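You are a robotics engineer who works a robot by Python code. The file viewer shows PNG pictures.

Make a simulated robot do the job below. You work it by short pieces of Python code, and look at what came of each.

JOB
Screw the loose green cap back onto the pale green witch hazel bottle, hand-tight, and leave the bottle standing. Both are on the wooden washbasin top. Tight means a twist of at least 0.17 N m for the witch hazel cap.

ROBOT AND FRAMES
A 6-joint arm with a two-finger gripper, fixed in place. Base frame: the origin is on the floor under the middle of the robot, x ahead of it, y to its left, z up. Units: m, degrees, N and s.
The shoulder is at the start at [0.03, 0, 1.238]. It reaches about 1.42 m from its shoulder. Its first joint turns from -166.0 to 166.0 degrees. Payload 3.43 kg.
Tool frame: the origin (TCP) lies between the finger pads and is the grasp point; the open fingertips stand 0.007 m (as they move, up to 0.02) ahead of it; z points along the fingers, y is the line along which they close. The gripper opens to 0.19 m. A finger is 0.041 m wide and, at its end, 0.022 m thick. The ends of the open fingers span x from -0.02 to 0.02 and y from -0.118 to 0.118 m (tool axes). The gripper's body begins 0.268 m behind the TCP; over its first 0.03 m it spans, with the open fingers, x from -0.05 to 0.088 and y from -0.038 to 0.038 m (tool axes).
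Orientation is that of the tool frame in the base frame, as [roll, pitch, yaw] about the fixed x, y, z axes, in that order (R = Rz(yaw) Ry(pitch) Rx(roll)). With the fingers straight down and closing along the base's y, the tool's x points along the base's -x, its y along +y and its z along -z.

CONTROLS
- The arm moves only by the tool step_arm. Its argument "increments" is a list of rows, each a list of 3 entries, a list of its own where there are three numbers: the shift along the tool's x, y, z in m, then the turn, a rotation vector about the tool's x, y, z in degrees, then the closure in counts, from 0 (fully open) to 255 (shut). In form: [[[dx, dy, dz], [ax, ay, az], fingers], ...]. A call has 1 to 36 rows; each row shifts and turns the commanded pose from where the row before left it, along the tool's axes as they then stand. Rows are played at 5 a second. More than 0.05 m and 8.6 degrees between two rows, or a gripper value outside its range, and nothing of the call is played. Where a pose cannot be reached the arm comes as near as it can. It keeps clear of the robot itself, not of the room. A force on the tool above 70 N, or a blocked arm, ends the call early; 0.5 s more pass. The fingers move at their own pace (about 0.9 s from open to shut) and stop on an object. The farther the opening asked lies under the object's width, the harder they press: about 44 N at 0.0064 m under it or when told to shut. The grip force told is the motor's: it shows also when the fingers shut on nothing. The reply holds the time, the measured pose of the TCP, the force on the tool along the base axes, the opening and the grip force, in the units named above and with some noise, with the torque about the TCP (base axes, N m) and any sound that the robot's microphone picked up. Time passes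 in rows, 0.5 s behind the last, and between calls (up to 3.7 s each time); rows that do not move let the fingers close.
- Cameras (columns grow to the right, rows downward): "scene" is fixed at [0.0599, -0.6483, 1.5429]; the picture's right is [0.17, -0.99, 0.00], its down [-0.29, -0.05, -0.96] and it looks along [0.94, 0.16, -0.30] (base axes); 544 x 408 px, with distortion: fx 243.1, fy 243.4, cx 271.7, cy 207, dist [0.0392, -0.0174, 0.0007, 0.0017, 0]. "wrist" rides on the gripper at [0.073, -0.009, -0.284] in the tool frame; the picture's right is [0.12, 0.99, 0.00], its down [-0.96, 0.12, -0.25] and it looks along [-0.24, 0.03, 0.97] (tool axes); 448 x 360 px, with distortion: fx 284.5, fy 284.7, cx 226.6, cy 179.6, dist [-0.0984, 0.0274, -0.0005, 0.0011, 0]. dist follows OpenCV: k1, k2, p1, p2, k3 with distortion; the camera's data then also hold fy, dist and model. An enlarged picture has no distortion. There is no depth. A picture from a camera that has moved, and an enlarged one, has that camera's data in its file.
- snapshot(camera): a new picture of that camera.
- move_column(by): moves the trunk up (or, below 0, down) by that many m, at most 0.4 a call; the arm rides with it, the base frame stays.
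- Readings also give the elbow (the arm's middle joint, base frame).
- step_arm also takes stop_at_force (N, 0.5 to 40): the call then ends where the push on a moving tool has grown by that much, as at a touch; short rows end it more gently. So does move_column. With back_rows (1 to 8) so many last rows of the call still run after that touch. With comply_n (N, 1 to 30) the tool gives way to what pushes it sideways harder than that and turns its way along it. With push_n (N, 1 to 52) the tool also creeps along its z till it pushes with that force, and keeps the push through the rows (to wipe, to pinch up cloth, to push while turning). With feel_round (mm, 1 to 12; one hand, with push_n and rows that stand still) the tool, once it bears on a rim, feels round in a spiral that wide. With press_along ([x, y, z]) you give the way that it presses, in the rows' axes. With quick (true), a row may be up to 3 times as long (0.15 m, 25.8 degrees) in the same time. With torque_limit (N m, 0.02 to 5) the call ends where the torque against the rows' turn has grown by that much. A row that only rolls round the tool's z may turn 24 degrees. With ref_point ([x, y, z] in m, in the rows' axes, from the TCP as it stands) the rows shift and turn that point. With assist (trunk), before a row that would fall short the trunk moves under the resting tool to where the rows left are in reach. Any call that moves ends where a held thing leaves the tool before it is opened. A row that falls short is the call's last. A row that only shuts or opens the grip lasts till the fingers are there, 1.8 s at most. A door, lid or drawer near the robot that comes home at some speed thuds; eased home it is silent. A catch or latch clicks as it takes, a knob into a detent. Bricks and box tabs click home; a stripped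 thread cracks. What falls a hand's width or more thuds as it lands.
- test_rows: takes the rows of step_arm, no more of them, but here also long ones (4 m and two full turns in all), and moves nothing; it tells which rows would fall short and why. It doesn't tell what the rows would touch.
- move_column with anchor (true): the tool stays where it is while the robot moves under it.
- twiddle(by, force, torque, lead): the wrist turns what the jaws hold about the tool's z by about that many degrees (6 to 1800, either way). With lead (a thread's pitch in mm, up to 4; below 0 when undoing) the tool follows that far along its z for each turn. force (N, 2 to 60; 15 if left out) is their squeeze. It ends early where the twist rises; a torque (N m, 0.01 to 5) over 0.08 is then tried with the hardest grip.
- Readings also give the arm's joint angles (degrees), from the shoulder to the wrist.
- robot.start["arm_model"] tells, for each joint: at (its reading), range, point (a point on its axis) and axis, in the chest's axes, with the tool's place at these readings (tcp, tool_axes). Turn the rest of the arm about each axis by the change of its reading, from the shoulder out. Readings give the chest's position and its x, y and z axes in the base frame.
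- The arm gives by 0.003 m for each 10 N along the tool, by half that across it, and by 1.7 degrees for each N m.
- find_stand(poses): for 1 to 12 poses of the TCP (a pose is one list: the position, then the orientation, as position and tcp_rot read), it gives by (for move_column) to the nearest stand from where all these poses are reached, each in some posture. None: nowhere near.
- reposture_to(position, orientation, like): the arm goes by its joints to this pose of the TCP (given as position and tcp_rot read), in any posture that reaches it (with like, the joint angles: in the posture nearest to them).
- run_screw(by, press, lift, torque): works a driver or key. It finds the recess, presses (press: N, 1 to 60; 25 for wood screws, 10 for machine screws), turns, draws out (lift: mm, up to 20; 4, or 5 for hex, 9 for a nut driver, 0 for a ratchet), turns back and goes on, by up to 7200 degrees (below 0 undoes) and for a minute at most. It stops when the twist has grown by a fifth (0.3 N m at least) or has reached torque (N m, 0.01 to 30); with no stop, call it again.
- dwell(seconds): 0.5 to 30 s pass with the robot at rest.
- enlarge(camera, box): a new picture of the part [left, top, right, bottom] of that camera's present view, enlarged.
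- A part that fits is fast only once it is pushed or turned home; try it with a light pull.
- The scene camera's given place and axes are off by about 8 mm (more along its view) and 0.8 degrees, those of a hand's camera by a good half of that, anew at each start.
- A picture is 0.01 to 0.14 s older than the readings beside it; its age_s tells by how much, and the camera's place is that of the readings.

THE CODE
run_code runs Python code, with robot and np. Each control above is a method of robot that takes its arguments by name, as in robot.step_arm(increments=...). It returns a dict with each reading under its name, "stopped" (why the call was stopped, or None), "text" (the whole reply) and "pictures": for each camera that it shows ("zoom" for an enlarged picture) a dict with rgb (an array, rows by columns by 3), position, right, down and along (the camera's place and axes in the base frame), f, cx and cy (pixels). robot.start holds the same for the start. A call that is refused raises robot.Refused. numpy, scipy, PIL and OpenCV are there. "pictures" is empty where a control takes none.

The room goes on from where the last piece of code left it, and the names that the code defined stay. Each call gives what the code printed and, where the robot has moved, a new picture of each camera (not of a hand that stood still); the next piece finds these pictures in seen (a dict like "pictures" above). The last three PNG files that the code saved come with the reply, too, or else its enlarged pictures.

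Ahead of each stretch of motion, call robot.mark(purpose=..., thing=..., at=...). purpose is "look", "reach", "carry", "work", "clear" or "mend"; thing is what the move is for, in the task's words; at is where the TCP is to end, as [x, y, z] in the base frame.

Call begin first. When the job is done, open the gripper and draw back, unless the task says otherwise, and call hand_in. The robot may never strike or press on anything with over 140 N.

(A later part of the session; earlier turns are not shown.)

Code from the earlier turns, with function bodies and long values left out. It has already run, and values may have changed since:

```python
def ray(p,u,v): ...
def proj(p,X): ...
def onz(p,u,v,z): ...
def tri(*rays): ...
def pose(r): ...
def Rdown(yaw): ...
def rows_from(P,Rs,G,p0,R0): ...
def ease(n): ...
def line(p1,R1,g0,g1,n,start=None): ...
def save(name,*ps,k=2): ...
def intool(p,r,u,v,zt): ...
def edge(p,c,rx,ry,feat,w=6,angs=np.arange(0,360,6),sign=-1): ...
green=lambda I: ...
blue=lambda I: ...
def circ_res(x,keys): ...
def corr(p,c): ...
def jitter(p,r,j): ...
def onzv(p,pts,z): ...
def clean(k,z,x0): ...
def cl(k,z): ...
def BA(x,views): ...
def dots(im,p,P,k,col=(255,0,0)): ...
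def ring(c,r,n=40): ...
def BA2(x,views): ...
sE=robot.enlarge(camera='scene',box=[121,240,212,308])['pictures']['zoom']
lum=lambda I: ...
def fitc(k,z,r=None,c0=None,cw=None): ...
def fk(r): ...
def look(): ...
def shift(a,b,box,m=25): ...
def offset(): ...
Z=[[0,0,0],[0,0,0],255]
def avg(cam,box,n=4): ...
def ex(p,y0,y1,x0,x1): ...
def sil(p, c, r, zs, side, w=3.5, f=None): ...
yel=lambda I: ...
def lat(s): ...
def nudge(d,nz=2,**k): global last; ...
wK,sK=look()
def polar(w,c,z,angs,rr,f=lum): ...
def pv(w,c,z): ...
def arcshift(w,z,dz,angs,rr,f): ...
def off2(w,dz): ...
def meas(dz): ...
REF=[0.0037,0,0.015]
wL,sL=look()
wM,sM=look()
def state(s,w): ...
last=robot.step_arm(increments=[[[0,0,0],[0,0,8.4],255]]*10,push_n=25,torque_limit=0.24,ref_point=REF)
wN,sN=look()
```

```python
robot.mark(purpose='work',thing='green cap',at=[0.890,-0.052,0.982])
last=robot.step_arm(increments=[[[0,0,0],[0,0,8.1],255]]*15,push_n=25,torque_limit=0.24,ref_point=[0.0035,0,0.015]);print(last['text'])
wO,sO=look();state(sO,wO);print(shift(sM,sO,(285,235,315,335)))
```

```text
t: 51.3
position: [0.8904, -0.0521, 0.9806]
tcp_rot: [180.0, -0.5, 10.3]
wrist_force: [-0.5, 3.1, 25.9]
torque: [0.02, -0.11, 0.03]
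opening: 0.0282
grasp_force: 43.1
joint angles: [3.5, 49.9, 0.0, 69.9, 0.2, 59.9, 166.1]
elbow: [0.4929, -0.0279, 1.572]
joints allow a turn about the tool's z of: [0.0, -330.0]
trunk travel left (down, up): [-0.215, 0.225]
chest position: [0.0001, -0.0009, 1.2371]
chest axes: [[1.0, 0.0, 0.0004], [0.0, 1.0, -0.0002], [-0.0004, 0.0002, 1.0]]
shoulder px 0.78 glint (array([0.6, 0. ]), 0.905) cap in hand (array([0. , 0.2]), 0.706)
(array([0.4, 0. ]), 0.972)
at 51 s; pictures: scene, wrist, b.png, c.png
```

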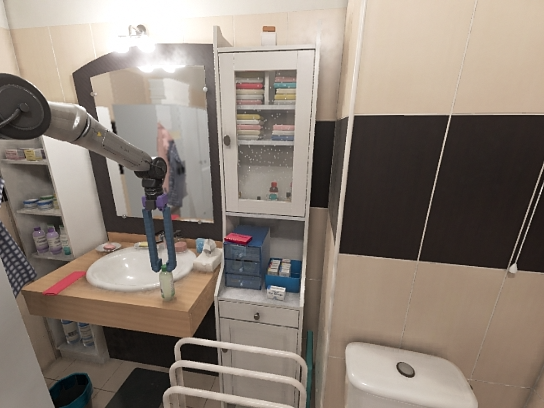

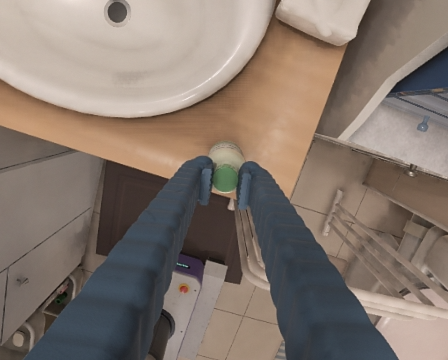

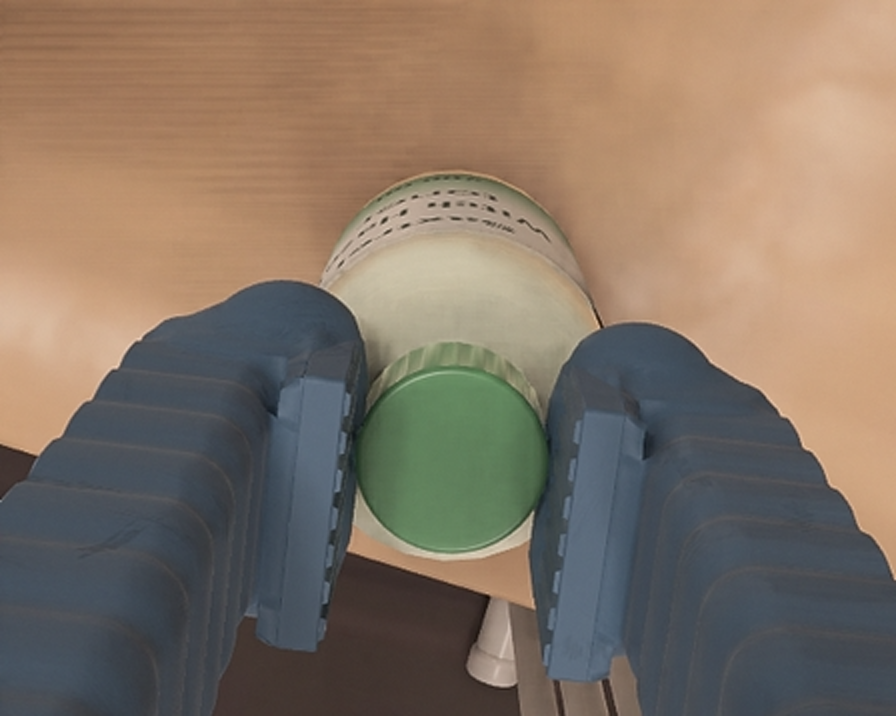

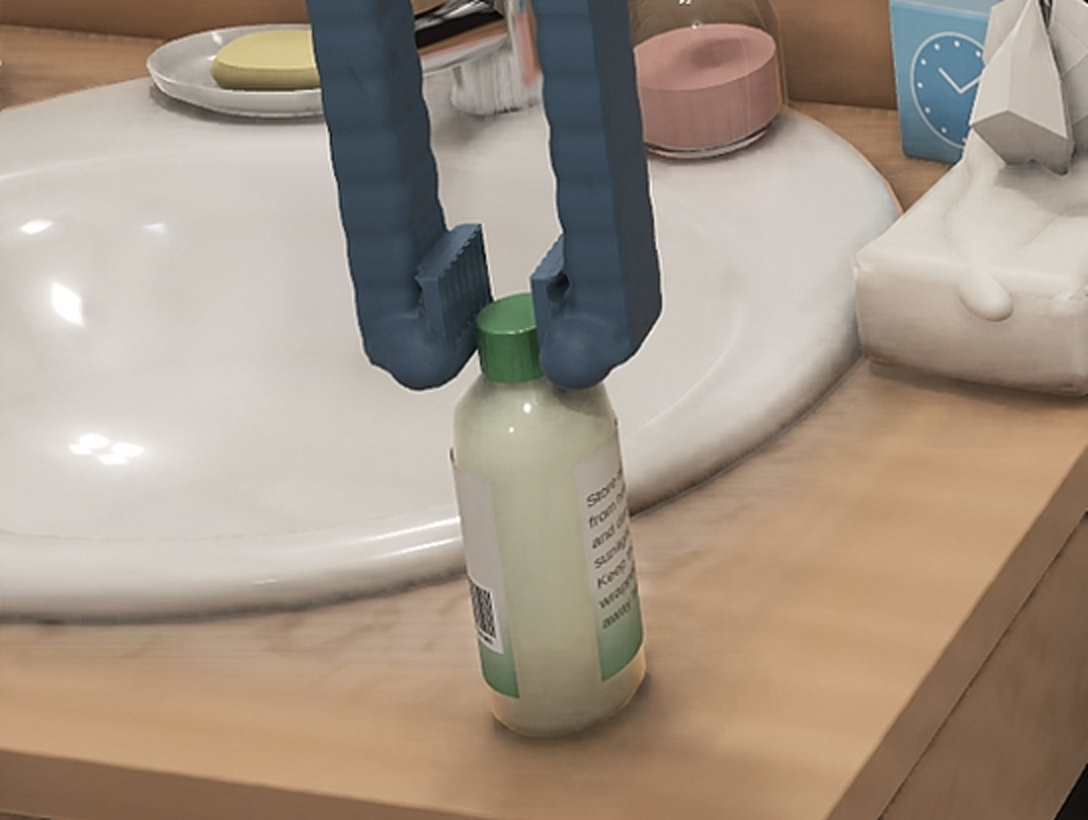

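```python
robot.mark(purpose='work',thing='green cap',at=[0.8938,-0.0515,0.982])
last=robot.step_arm(increments=[Z]*6,push_n=1);print(last['text'])
if last['wrist_force'][2]<4:
    O=198
    rows=[[[0,0,0],[0,0,0],O],[[0.0035,0,-0.0005],[0,0,-8],O]]+[[[0,0,0],[0,0,-24],O]]*8+[[[0,0,0],[0,0,-6],O]]
    last=robot.step_arm(increments=rows);print(last['text'])
wP,sP=look();state(sP,wP);print(shift(sM,sP,(285,235,315,335)))
```

```text
t: 52.7
position: [0.8902, -0.0523, 0.9807]
tcp_rot: [-179.9, 0.0, 10.5]
wrist_force: [-0.1, 0.3, 2.0]
mean force: [0.72, 0.96, 5.47]
torque: [-0.01, -0.03, 0.0]
opening: 0.0282
grasp_force: 43.5
joint angles: [3.5, 49.9, 0.0, 69.6, 0.1, 60.5, 166.0]
elbow: [0.4946, -0.0277, 1.5722]
joints allow a turn about the tool's z of: [0.0, -330.0]
trunk travel left (down, up): [-0.215, 0.225]
chest position: [0.0014, 0.0002, 1.2378]
chest axes: [[1.0, 0.0, -0.001], [0.0, 1.0, 0.0], [0.001, 0.0, 1.0]]
t: 56.1
position: [0.8935, -0.0507, 0.9816]
tcp_rot: [-180.0, 0.1, -143.2]
wrist_force: [-0.4, 0.6, 0.3]
torque: [-0.03, -0.03, 0.0]
opening: 0.0427
grasp_force: 0.1
joint angles: [3.5, 50.1, 0.0, 69.2, 0.1, 60.6, -40.3]
elbow: [0.4953, -0.0283, 1.5698]
joints allow a turn about the tool's z of: [210.0, -130.0]
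trunk travel left (down, up): [-0.215, 0.225]
chest position: [0.0013, 0.0003, 1.2378]
chest axes: [[1.0, 0.0, -0.0009], [0.0, 1.0, -0.0001], [0.0009, 0.0001, 1.0]]
shoulder px 0.59 glint (array([0.4, 0.2]), 0.985) cap in hand (array([-1.2,  8. ]), 0.693)
(array([0.2, 0. ]), 0.975)
at 56 s; pictures: scene, wrist, b.png, c.png
```

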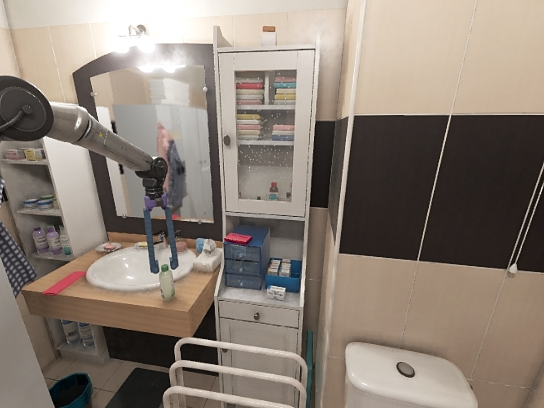

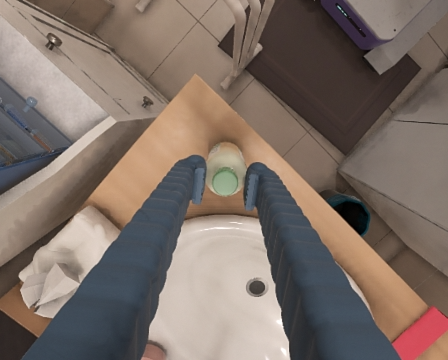

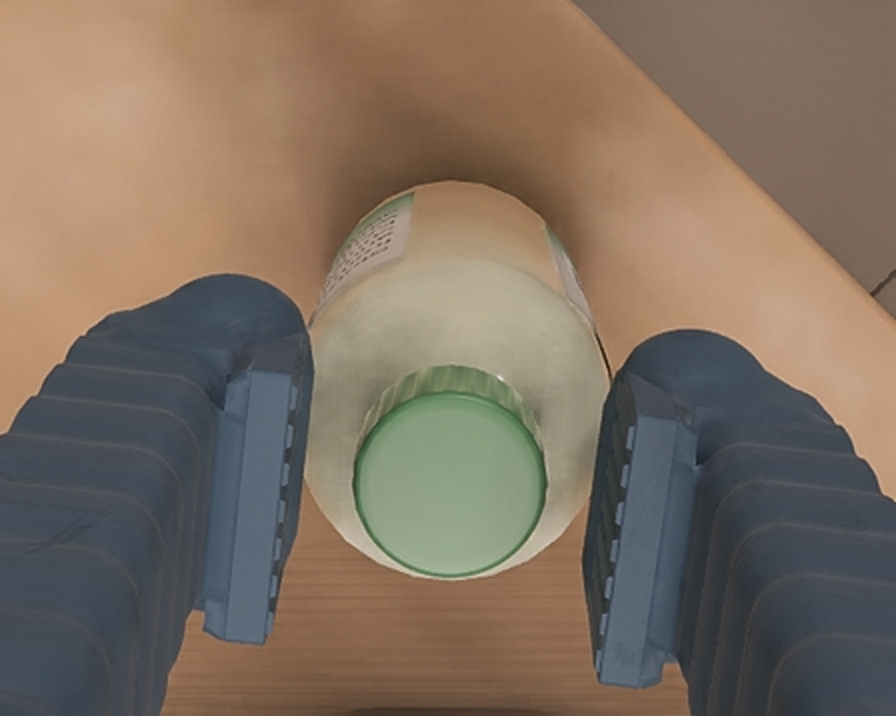

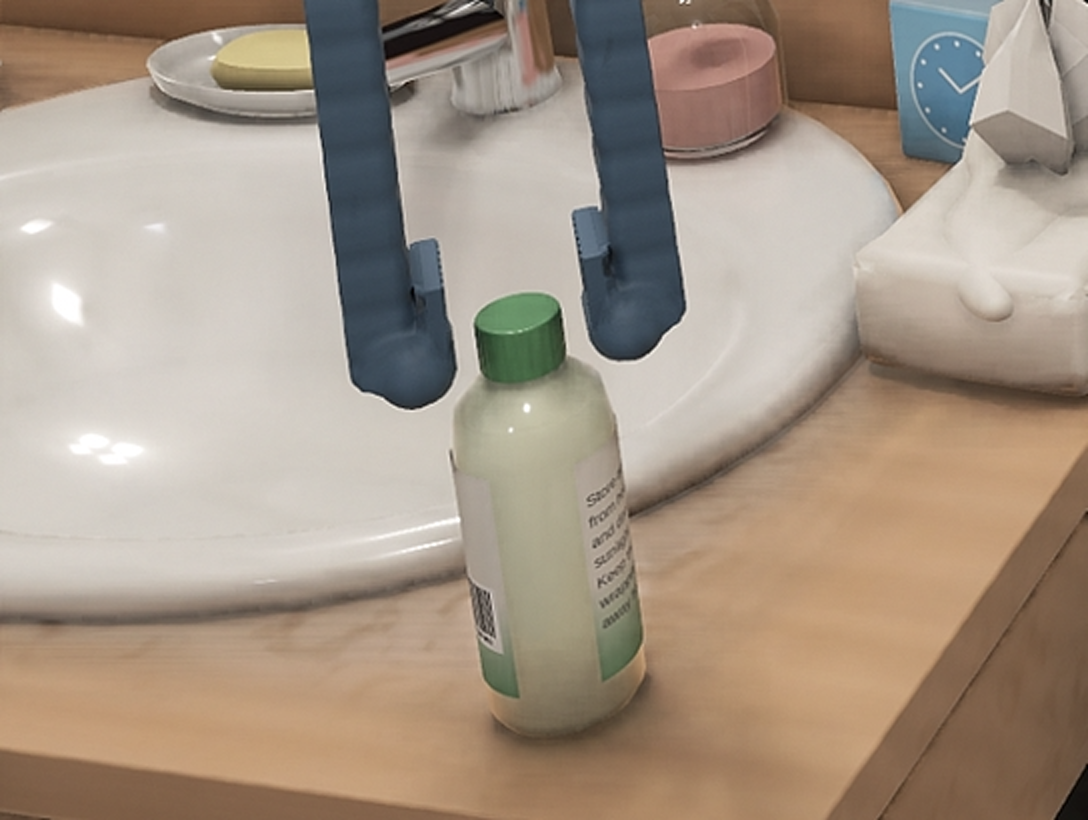

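```python
robot.mark(purpose='work',thing='green cap',at=[0.8935,-0.051,0.981])
last=robot.step_arm(increments=[[[0,0,0],[0,0,0],255]]);print(last['text'])
last=robot.step_arm(increments=[Z]*4+[[[0,0,0],[0,0,6],255]]*24,push_n=32,torque_limit=0.22);print(last['text'])
wQ,sQ=look();state(sQ,wQ);print(shift(sM,sQ,(285,235,315,335)))
```

```text
t: 56.7
position: [0.8936, -0.0508, 0.9815]
tcp_rot: [179.9, -0.1, -143.6]
wrist_force: [-0.2, -0.1, 2.0]
mean force: [-0.27, 0.08, 0.71]
torque: [0.02, 0.03, 0.03]
opening: 0.0261
grasp_force: 43.6
joint angles: [3.5, 50.2, 0.0, 69.0, 0.1, 60.8, -39.9]
elbow: [0.4958, -0.029, 1.5683]
joints allow a turn about the tool's z of: [210.0, -130.0]
trunk travel left (down, up): [-0.215, 0.225]
chest position: [0.0013, 0.0002, 1.2378]
chest axes: [[1.0, 0.0, -0.0009], [0.0, 1.0, 0.0], [0.0009, 0.0, 1.0]]
t: 59.7
position: [0.8947, -0.0516, 0.9796]
tcp_rot: [-179.8, 0.4, 175.7]
wrist_force: [0.4, 0.3, 2.5]
torque: [-0.02, -0.06, -0.01]
opening: 0.0261
grasp_force: 43.6
joint angles: [3.3, 50.1, 0.0, 69.5, -0.2, 60.0, 1.1]
elbow: [0.4976, -0.0257, 1.5696]
joints allow a turn about the tool's z of: [170.0, -170.0]
trunk travel left (down, up): [-0.215, 0.225]
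chest position: [0.0013, 0.0002, 1.2376]
chest axes: [[1.0, 0.0, -0.0009], [0.0, 1.0, 0.0], [0.0009, 0.0, 1.0]]
stopped in row 12: the torque grew by the amount asked; the commanded pose is now the measured one
shoulder px 2.0 glint (array([-6.2,  9.6]), 0.603) cap in hand (array([-5.6,  8. ]), 0.548)
(array([ 2.6, -2.2]), 0.937)
at 60 s; pictures: scene, wrist, b.png, c.png
```

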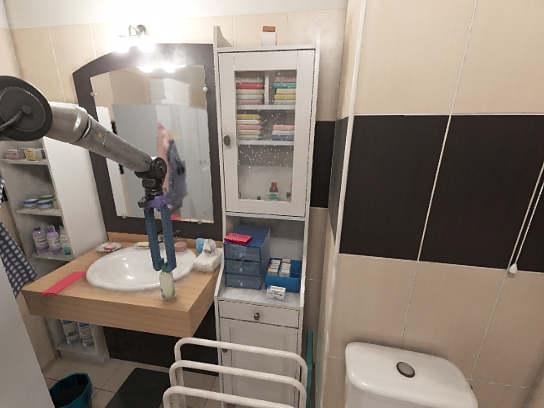

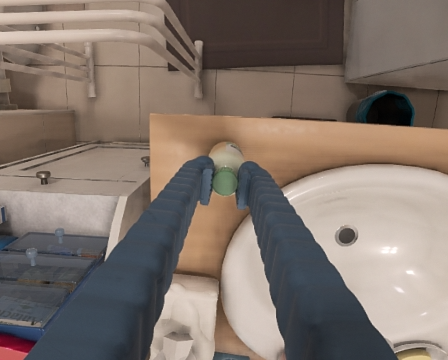

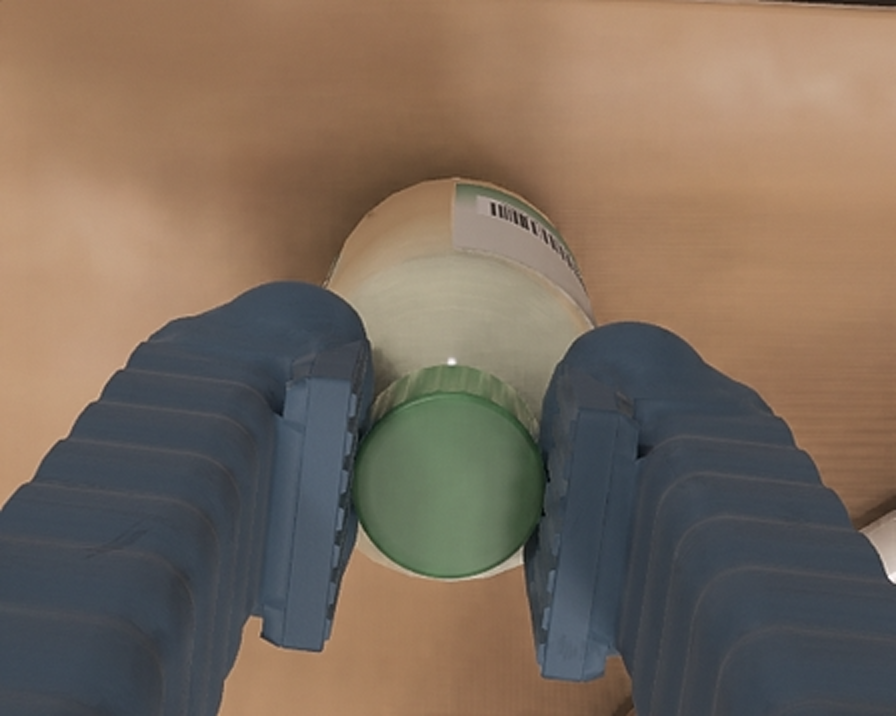

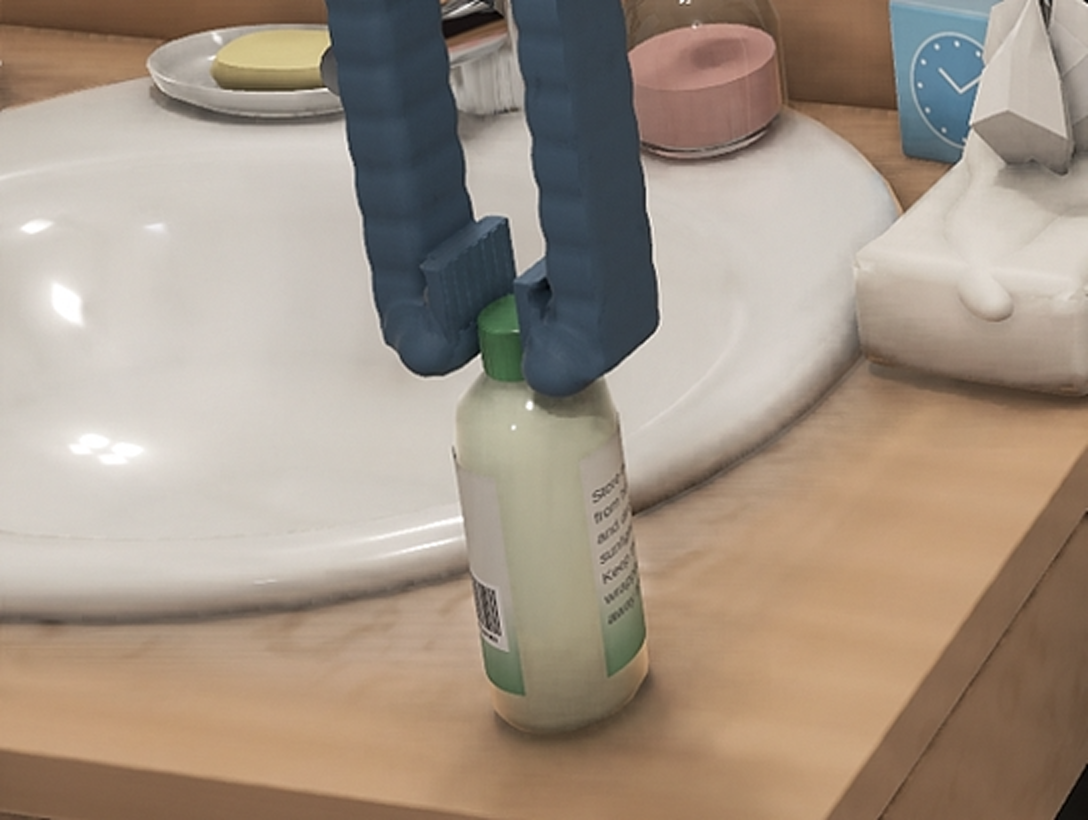

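```python
robot.mark(purpose='work',thing='green cap',at=[0.8947,-0.0516,0.98])
last=robot.step_arm(increments=[Z]*5+[[[0,0,0],[0,0,1.2],255]]*5+[Z]*2,push_n=34,torque_limit=0.4);print(last['text'])
wR,sR=look();state(sR,wR);print('bottle in scene',shift(sQ,sR,(288,235,318,335)),'label in hand',shift(wQ,wR,(220,90,285,135)),'cap ribs',shift(wQ,wR,(200,180,255,200),m=8))
```

```text
t: 63.0
position: [0.8958, -0.0509, 0.9723]
tcp_rot: [-179.9, 0.9, 170.4]
wrist_force: [-1.7, 0.5, 34.5]
mean force: [-0.57, 0.46, 33.73]
torque: [0.04, 0.03, 0.28]
opening: 0.0261
grasp_force: 43.7
joint angles: [3.3, 50.6, 0.0, 69.5, -0.3, 59.2, 6.6]
elbow: [0.4979, -0.0236, 1.5641]
joints allow a turn about the tool's z of: [160.0, -180.0]
trunk travel left (down, up): [-0.215, 0.225]
chest position: [-0.0005, 0.0005, 1.2367]
chest axes: [[1.0, 0.0, 0.0011], [0.0, 1.0, -0.0001], [-0.0011, 0.0001, 1.0]]
shoulder px 2.28 glint (array([-6. ,  9.6]), 0.499) cap in hand (array([-4.6,  8. ]), 0.454)
bottle in scene (array([-1. ,  0.6]), 0.925) label in hand (array([-2. , -2.4]), 0.863) cap ribs (array([-0.8,  3. ]), 0.862)
at 63 s; pictures: scene, wrist, b.png, c.png
```

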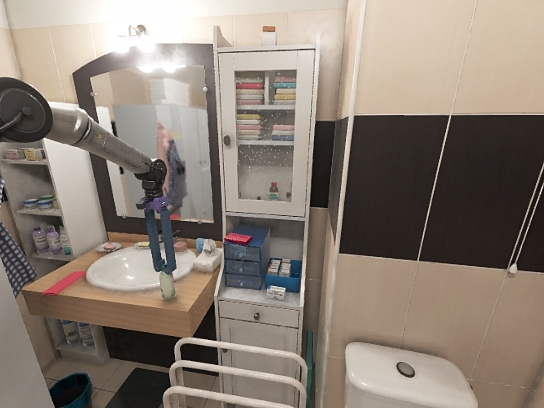

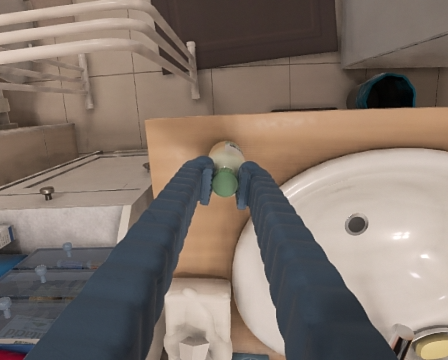

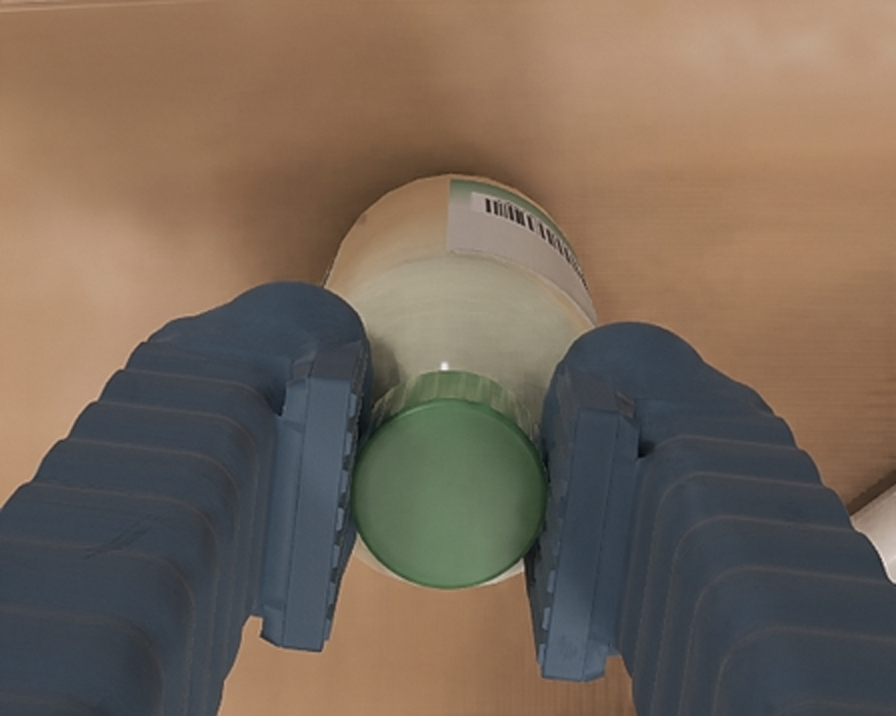

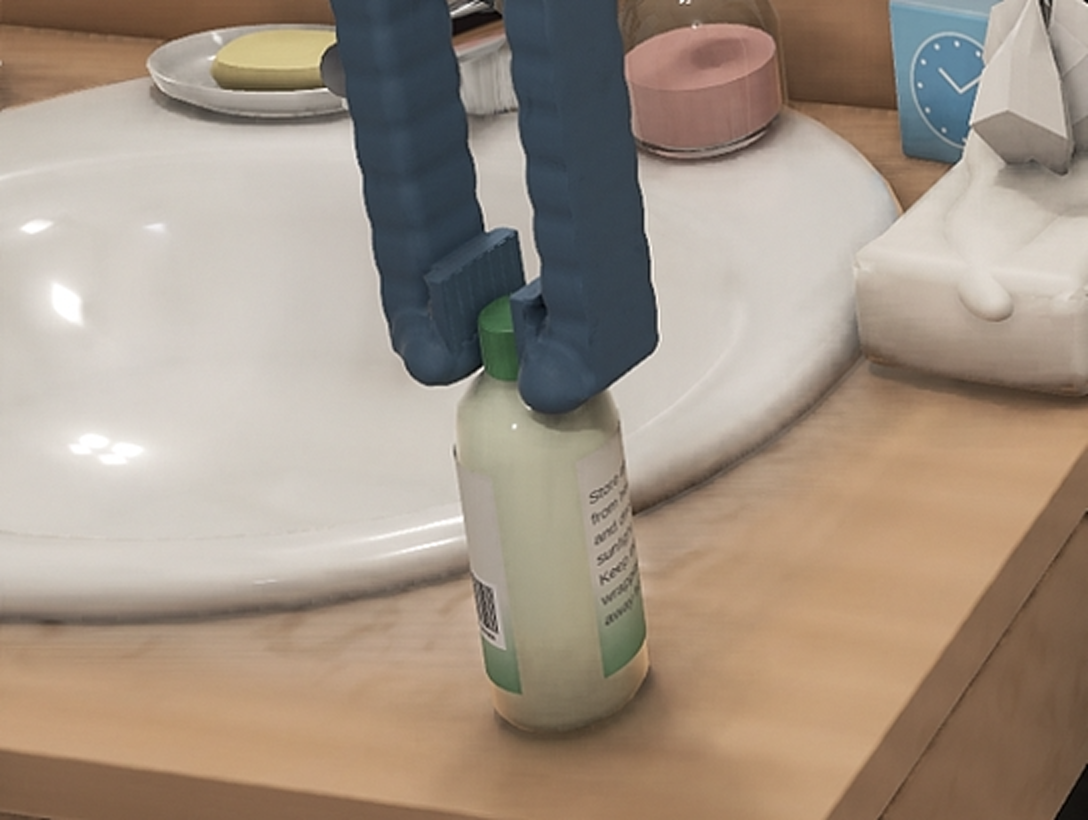

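```python
robot.mark(purpose='mend',thing='green cap',at=[0.895,-0.051,0.9815])
last=robot.step_arm(increments=[Z]*6,push_n=1);print(last['text'])
wS,sS=look();state(sS,wS)
if last['wrist_force'][2]<4:
    dz=0.9815-last['position'][2]
    last=robot.step_arm(increments=[[[0,0,0],[0,0,0],206],[[0,0,-dz/2],[0,0,0],206],[[0,0,-dz/2],[0,0,0],206]]);print(last['text'])
wT,sT=look();state(sT,wT);print(shift(wP,wT,(176,180,276,292)))
```

```text
t: 64.5
position: [0.8944, -0.0509, 0.9731]
tcp_rot: [-179.9, 0.3, 169.8]
wrist_force: [0.6, 0.3, 1.7]
mean force: [0.76, 0.56, 6.99]
torque: [0.07, -0.13, -0.01]
opening: 0.0261
grasp_force: 43.7
joint angles: [3.3, 50.4, 0.0, 69.7, -0.2, 59.5, 7.0]
elbow: [0.4975, -0.0278, 1.5668]
joints allow a turn about the tool's z of: [160.0, -180.0]
trunk travel left (down, up): [-0.215, 0.225]
chest position: [0.0002, 0.0008, 1.2373]
chest axes: [[1.0, 0.0, -0.001], [0.0, 1.0, 0.0], [0.001, 0.0, 1.0]]
shoulder px 1.68 glint (array([-6.6, 10. ]), 0.444) cap in hand (array([-4.8,  8. ]), 0.455)
t: 65.8
position: [0.8955, -0.0504, 0.9808]
tcp_rot: [-179.9, 0.3, 169.8]
wrist_force: [0.0, 0.1, 0.7]
torque: [-0.02, -0.01, 0.01]
opening: 0.0364
grasp_force: 0.1
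joint angles: [3.3, 50.1, 0.0, 69.1, -0.2, 60.3, 7.0]
elbow: [0.4946, -0.0296, 1.5714]
joints allow a turn about the tool's z of: [160.0, -180.0]
trunk travel left (down, up): [-0.215, 0.225]
chest position: [0.0003, 0.0008, 1.2373]
chest axes: [[1.0, 0.0, -0.0011], [0.0, 1.0, 0.0], [0.0011, 0.0, 1.0]]
shoulder px 1.65 glint (array([ 1.2, -0.6]), 0.637) cap in hand (array([0.4, 6.6]), 0.67)
(array([ 0.4, -5.4]), 0.569)
at 66 s; pictures: scene, wrist, b.png, c.png
```

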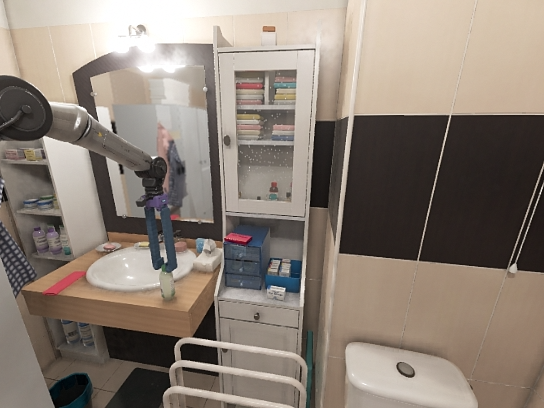

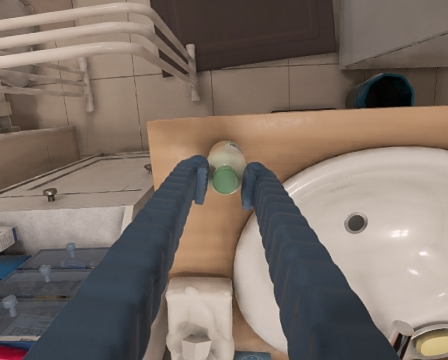

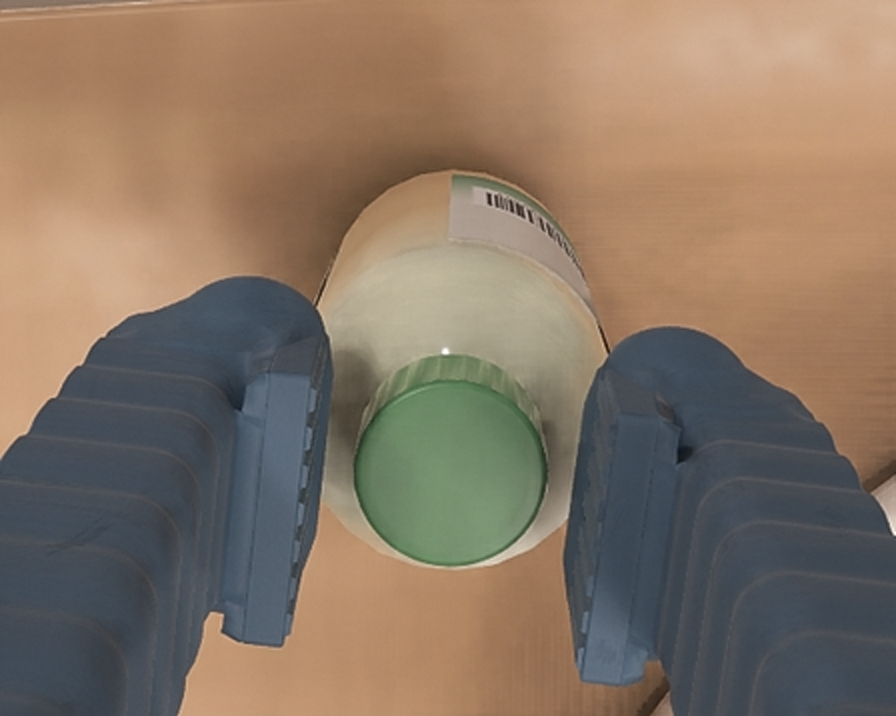

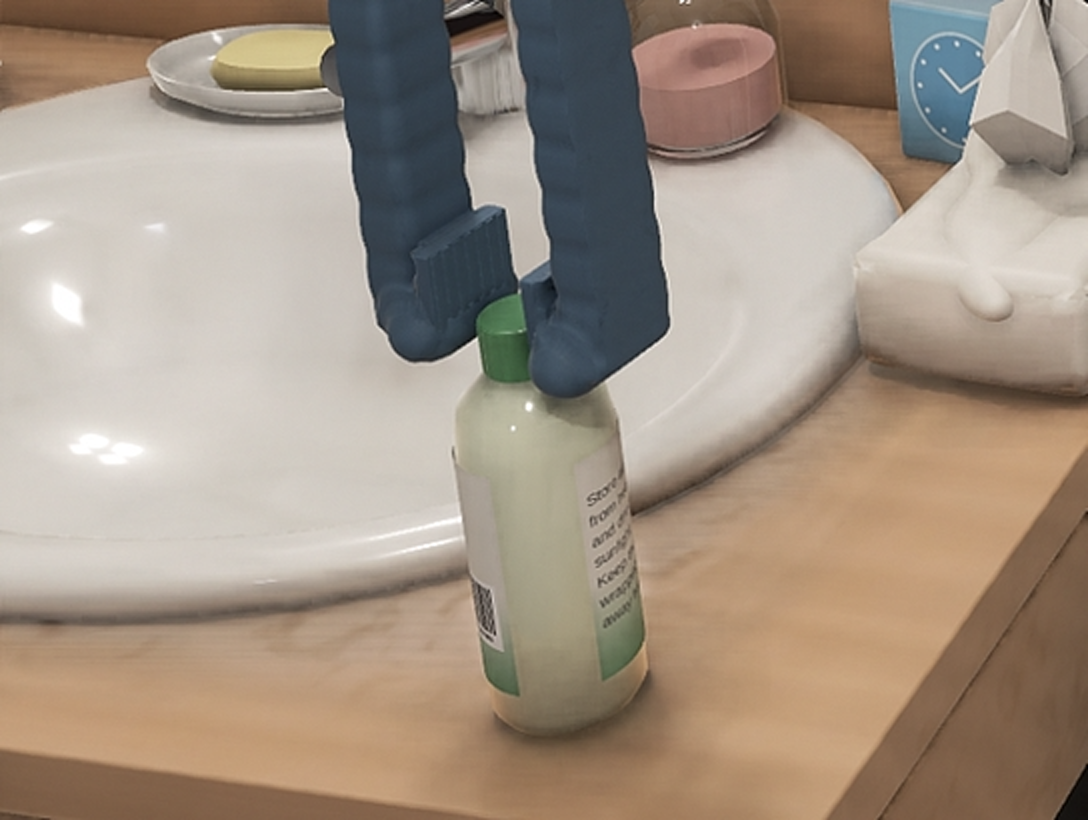

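```python
robot.mark(purpose='work',thing='green cap',at=[0.8942,-0.0502,0.981])
last=robot.step_arm(increments=[[[0.0013,0,0],[0,0,0],212],[[0,0,0],[0,0,0],218],Z]);print(last['text'])
wU,sU=look()
last=robot.step_arm(increments=[Z]*4+[[[0,0,0],[0,0,1.5],255]]*4+[Z],push_n=28,torque_limit=0.4);print(last['text'])
wV,sV=look();state(sV,wV);print('bottle in scene',shift(sU,sV,(288,235,318,335)),'label in hand',shift(wU,wV,(220,90,285,135)),'cap ribs',shift(wU,wV,(200,180,255,200),m=8))
```

```text
t: 66.7
position: [0.8949, -0.0513, 0.9813]
tcp_rot: [-179.9, 0.3, 169.7]
wrist_force: [0.6, -0.9, 0.7]
mean force: [0.42, -0.14, 0.12]
torque: [-0.07, -0.05, -0.03]
opening: 0.0258
grasp_force: 44.1
joint angles: [3.3, 50.0, 0.0, 69.3, -0.3, 60.3, 7.1]
elbow: [0.4946, -0.0296, 1.5714]
joints allow a turn about the tool's z of: [160.0, -180.0]
trunk travel left (down, up): [-0.215, 0.225]
chest position: [0.0004, 0.0008, 1.2373]
chest axes: [[1.0, 0.0, -0.0011], [0.0, 1.0, 0.0], [0.0011, 0.0, 1.0]]
t: 69.9
position: [0.8962, -0.0515, 0.9811]
tcp_rot: [-179.9, 0.7, 164.3]
wrist_force: [-1.3, 0.7, 30.2]
torque: [0.04, 0.03, 0.24]
opening: 0.0258
grasp_force: 44.2
joint angles: [3.3, 50.2, 0.0, 69.2, -0.3, 60.0, 12.5]
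elbow: [0.4963, -0.029, 1.5684]
joints allow a turn about the tool's z of: [160.0, -180.0]
trunk travel left (down, up): [-0.215, 0.225]
chest position: [-0.0018, 0.0002, 1.2374]
chest axes: [[1.0, 0.0, 0.0007], [0.0, 1.0, -0.0001], [-0.0007, 0.0001, 1.0]]
shoulder px 2.8 glint (array([-5.4,  9.6]), 0.585) cap in hand (array([-5.6,  8. ]), 0.571)
bottle in scene (array([-1.8,  1.2]), 0.842) label in hand (array([-0.4, -2.8]), 0.95) cap ribs (array([0.2, 0.2]), 0.931)
at 70 s; pictures: scene, wrist, b.png, c.png
```

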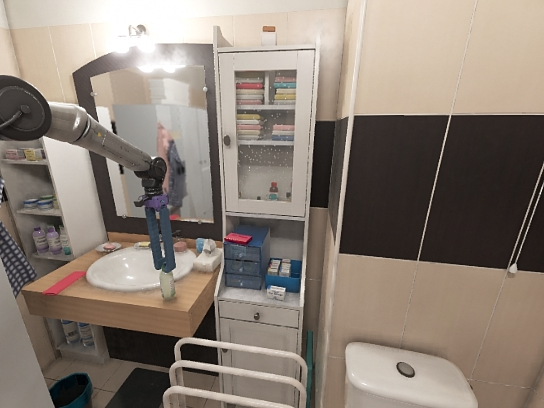

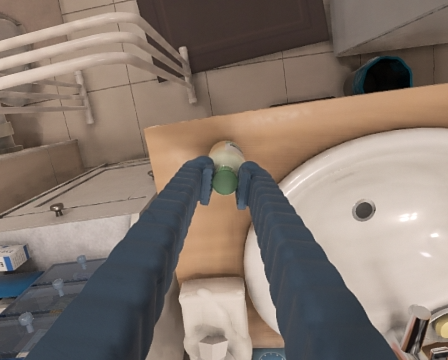

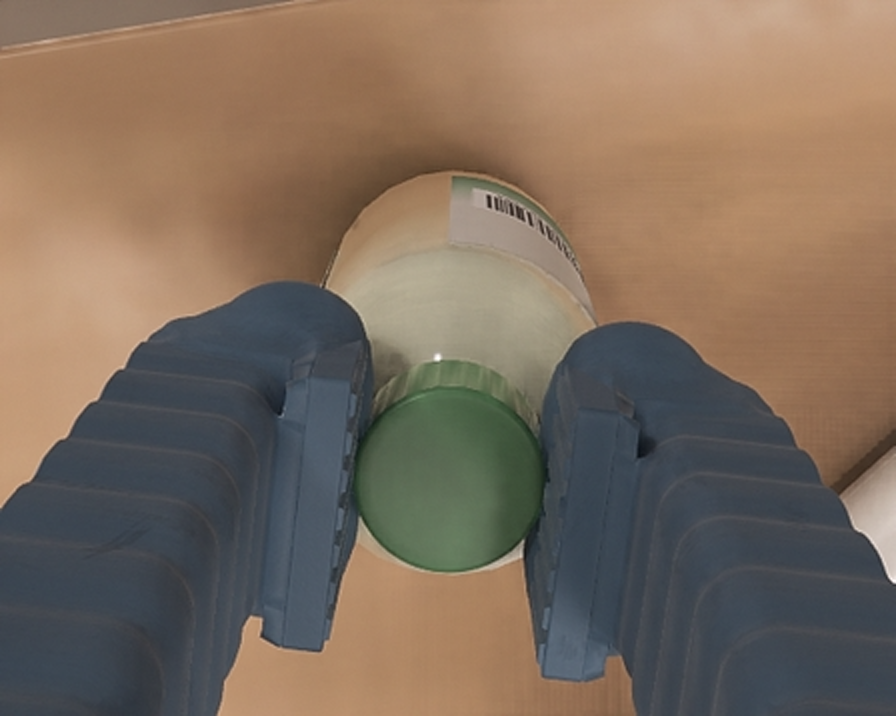

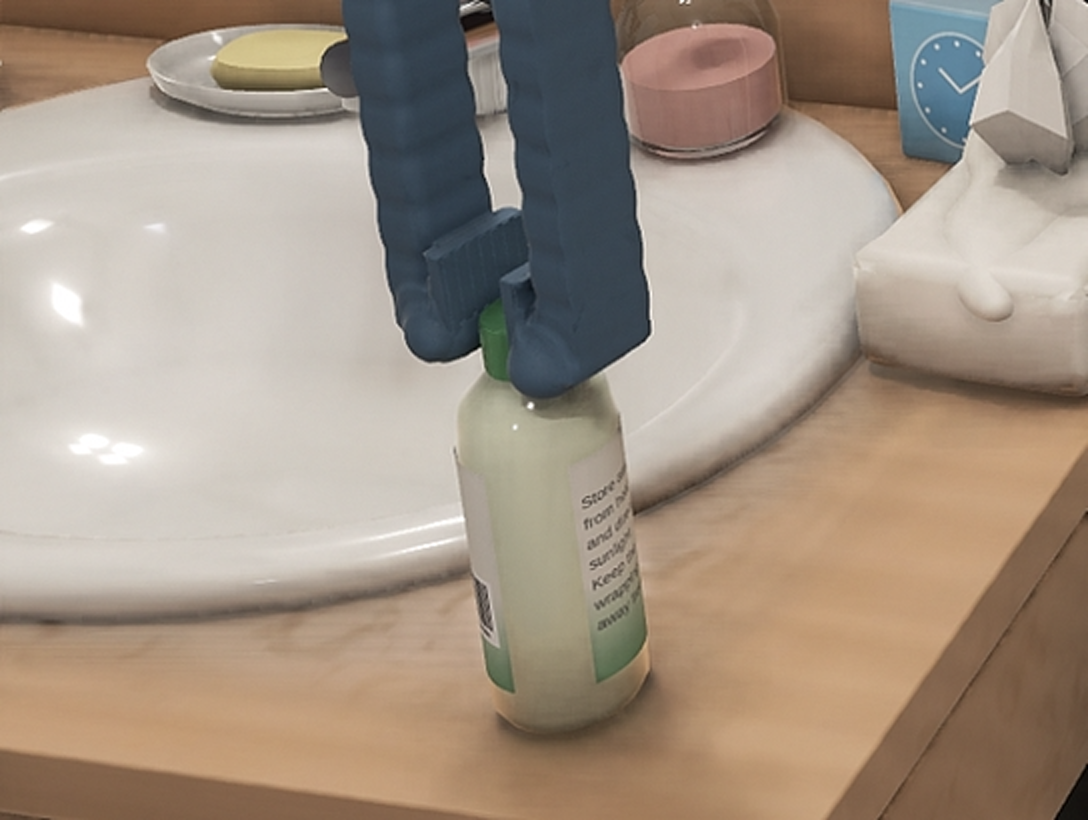

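```python
robot.mark(purpose='work',thing='green cap',at=[0.895,-0.051,0.988])
last=robot.step_arm(increments=[[[0,0,-d],[0,0,0],255] for d in (.003,.004,.005,.004)]);print(last['text'])
wW,sW=look();print('bottle',shift(sV,sW,(288,235,318,335)),'label in hand',shift(wV,wW,(220,90,285,135)))
if last['position'][2]>0.984 and last['wrist_force'][2]<0.5:
    robot.mark(purpose='carry',thing='witch hazel bottle',at=[0.895,-0.051,0.9812])
    last=robot.step_arm(increments=[[[0,0,0],[0,0,-a],255] for a in (6,12,15.5,15.5,12,6)]);print(last['text'])
    h=last['position'][2]-0.9812+0.0007;n=max(3,int(np.ceil(h/0.0018)))
    last=robot.step_arm(increments=[[[0,0,h/n],[0,0,0],255]]*n+[Z]*2,stop_at_force=6);print(last['text'])
wX,sX=look();print(shift(sE,sX,(238,290,292,330)),'label in hand',shift(wV,wX,(220,90,285,135)))
```

```text
t: 71.2
position: [0.8943, -0.0528, 0.9817]
tcp_rot: [-179.7, 0.2, 163.9]
wrist_force: [0.6, -0.3, -2.7]
torque: [-0.04, 0.02, -0.02]
opening: 0.0258
grasp_force: 43.5
joint angles: [3.3, 50.1, 0.0, 69.0, -0.3, 60.7, 13.0]
elbow: [0.4954, -0.0294, 1.5691]
joints allow a turn about the tool's z of: [160.0, -180.0]
trunk travel left (down, up): [-0.215, 0.225]
chest position: [0.0018, 0.0003, 1.237]
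chest axes: [[1.0, 0.0, -0.0015], [0.0, 1.0, 0.0], [0.0015, 0.0, 1.0]]
bottle (array([-1.4,  1.4]), 0.956) label in hand (array([0., 0.]), 0.987)
(array([-6.4, 25. ]), 0.255) label in hand (array([0., 0.]), 0.987)
at 71 s; pictures: scene, wrist, b.png, c.png
```

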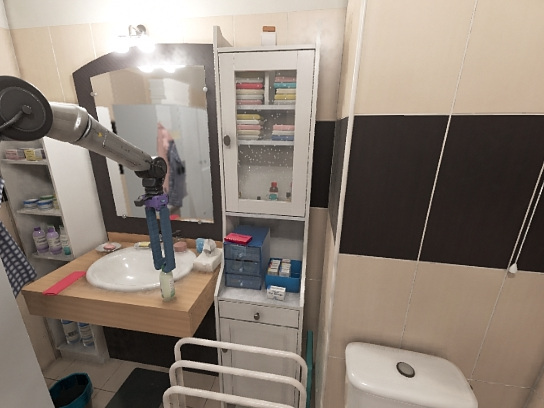

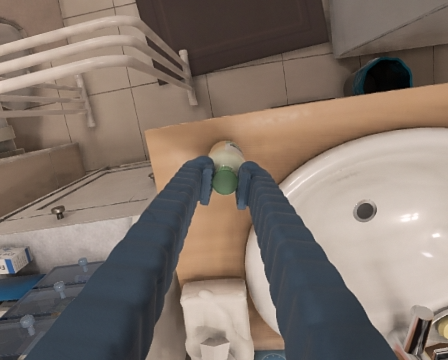

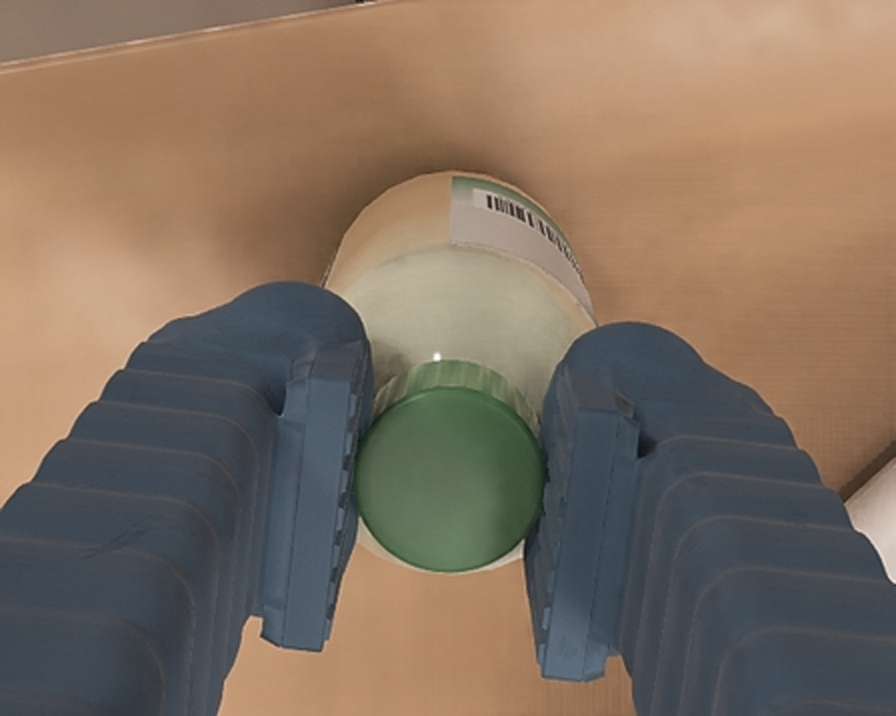

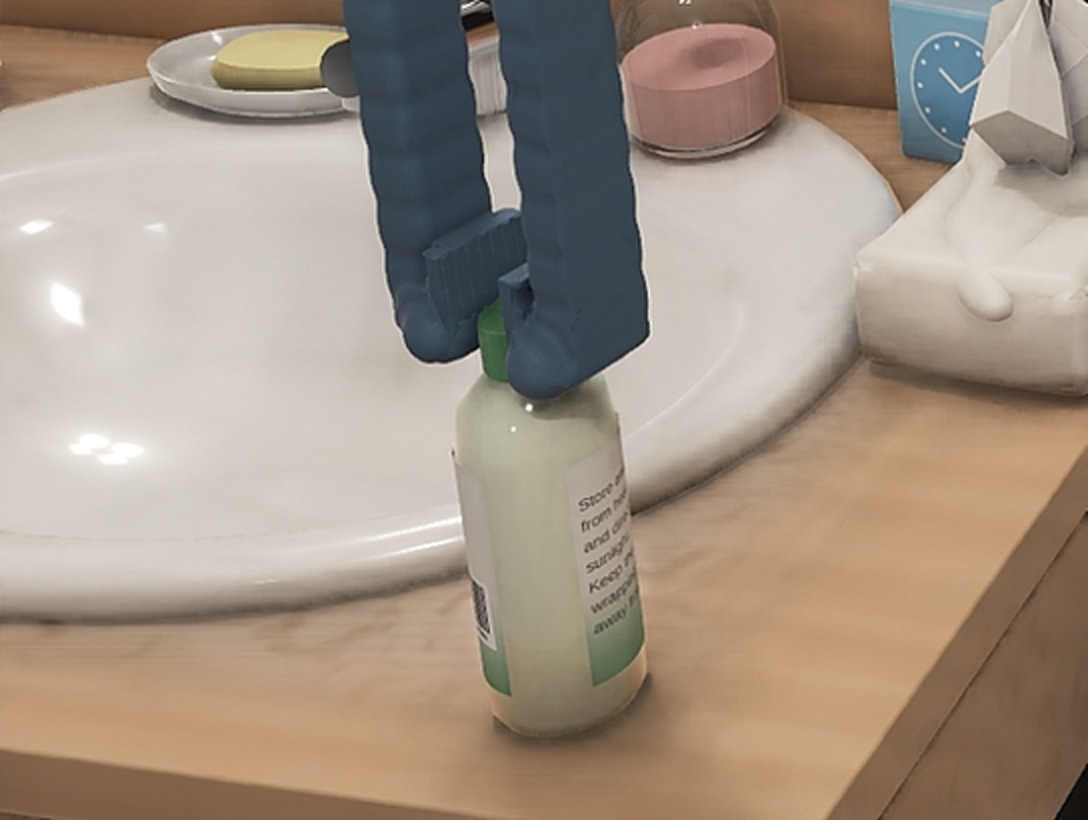

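```python
robot.mark(purpose='carry',thing='witch hazel bottle',at=[0.8943,-0.052,0.981])
rows=[[[0,0,-dz],[0,0,-a],255] for dz,a in ((.002,1),(.002,7),(0,14),(0,17),(0,15),(-.001,8),(-.0015,5),(-.0015,0),(-.001,0),(-.0005,0))]+[Z]*2
last=robot.step_arm(increments=rows);print(last['text'])
wX,sX=look();print(shift(sE,sX,(238,290,292,330)),'label in hand',shift(wV,wX,(220,90,285,135)))
```

```text
t: 73.7
position: [0.8932, -0.0529, 0.9812]
tcp_rot: [-179.8, 0.4, -129.6]
wrist_force: [-0.3, -0.3, 2.5]
mean force: [-0.49, -0.29, 1.17]
torque: [0.07, -0.03, 0.01]
opening: 0.0258
grasp_force: 43.7
joint angles: [3.5, 49.9, 0.0, 69.5, 0.2, 60.1, -54.0]
elbow: [0.496, -0.0291, 1.5695]
joints allow a turn about the tool's z of: [220.0, -110.0]
trunk travel left (down, up): [-0.215, 0.225]
chest position: [0.0013, 0.0003, 1.2371]
chest axes: [[1.0, 0.0, -0.001], [0.0, 1.0, 0.0], [0.001, 0.0, 1.0]]
(array([ 2.8, -0.4]), 0.942) label in hand (array([0.2, 0.4]), 0.85)
at 74 s; pictures: scene, wrist, b.png, c.png
```

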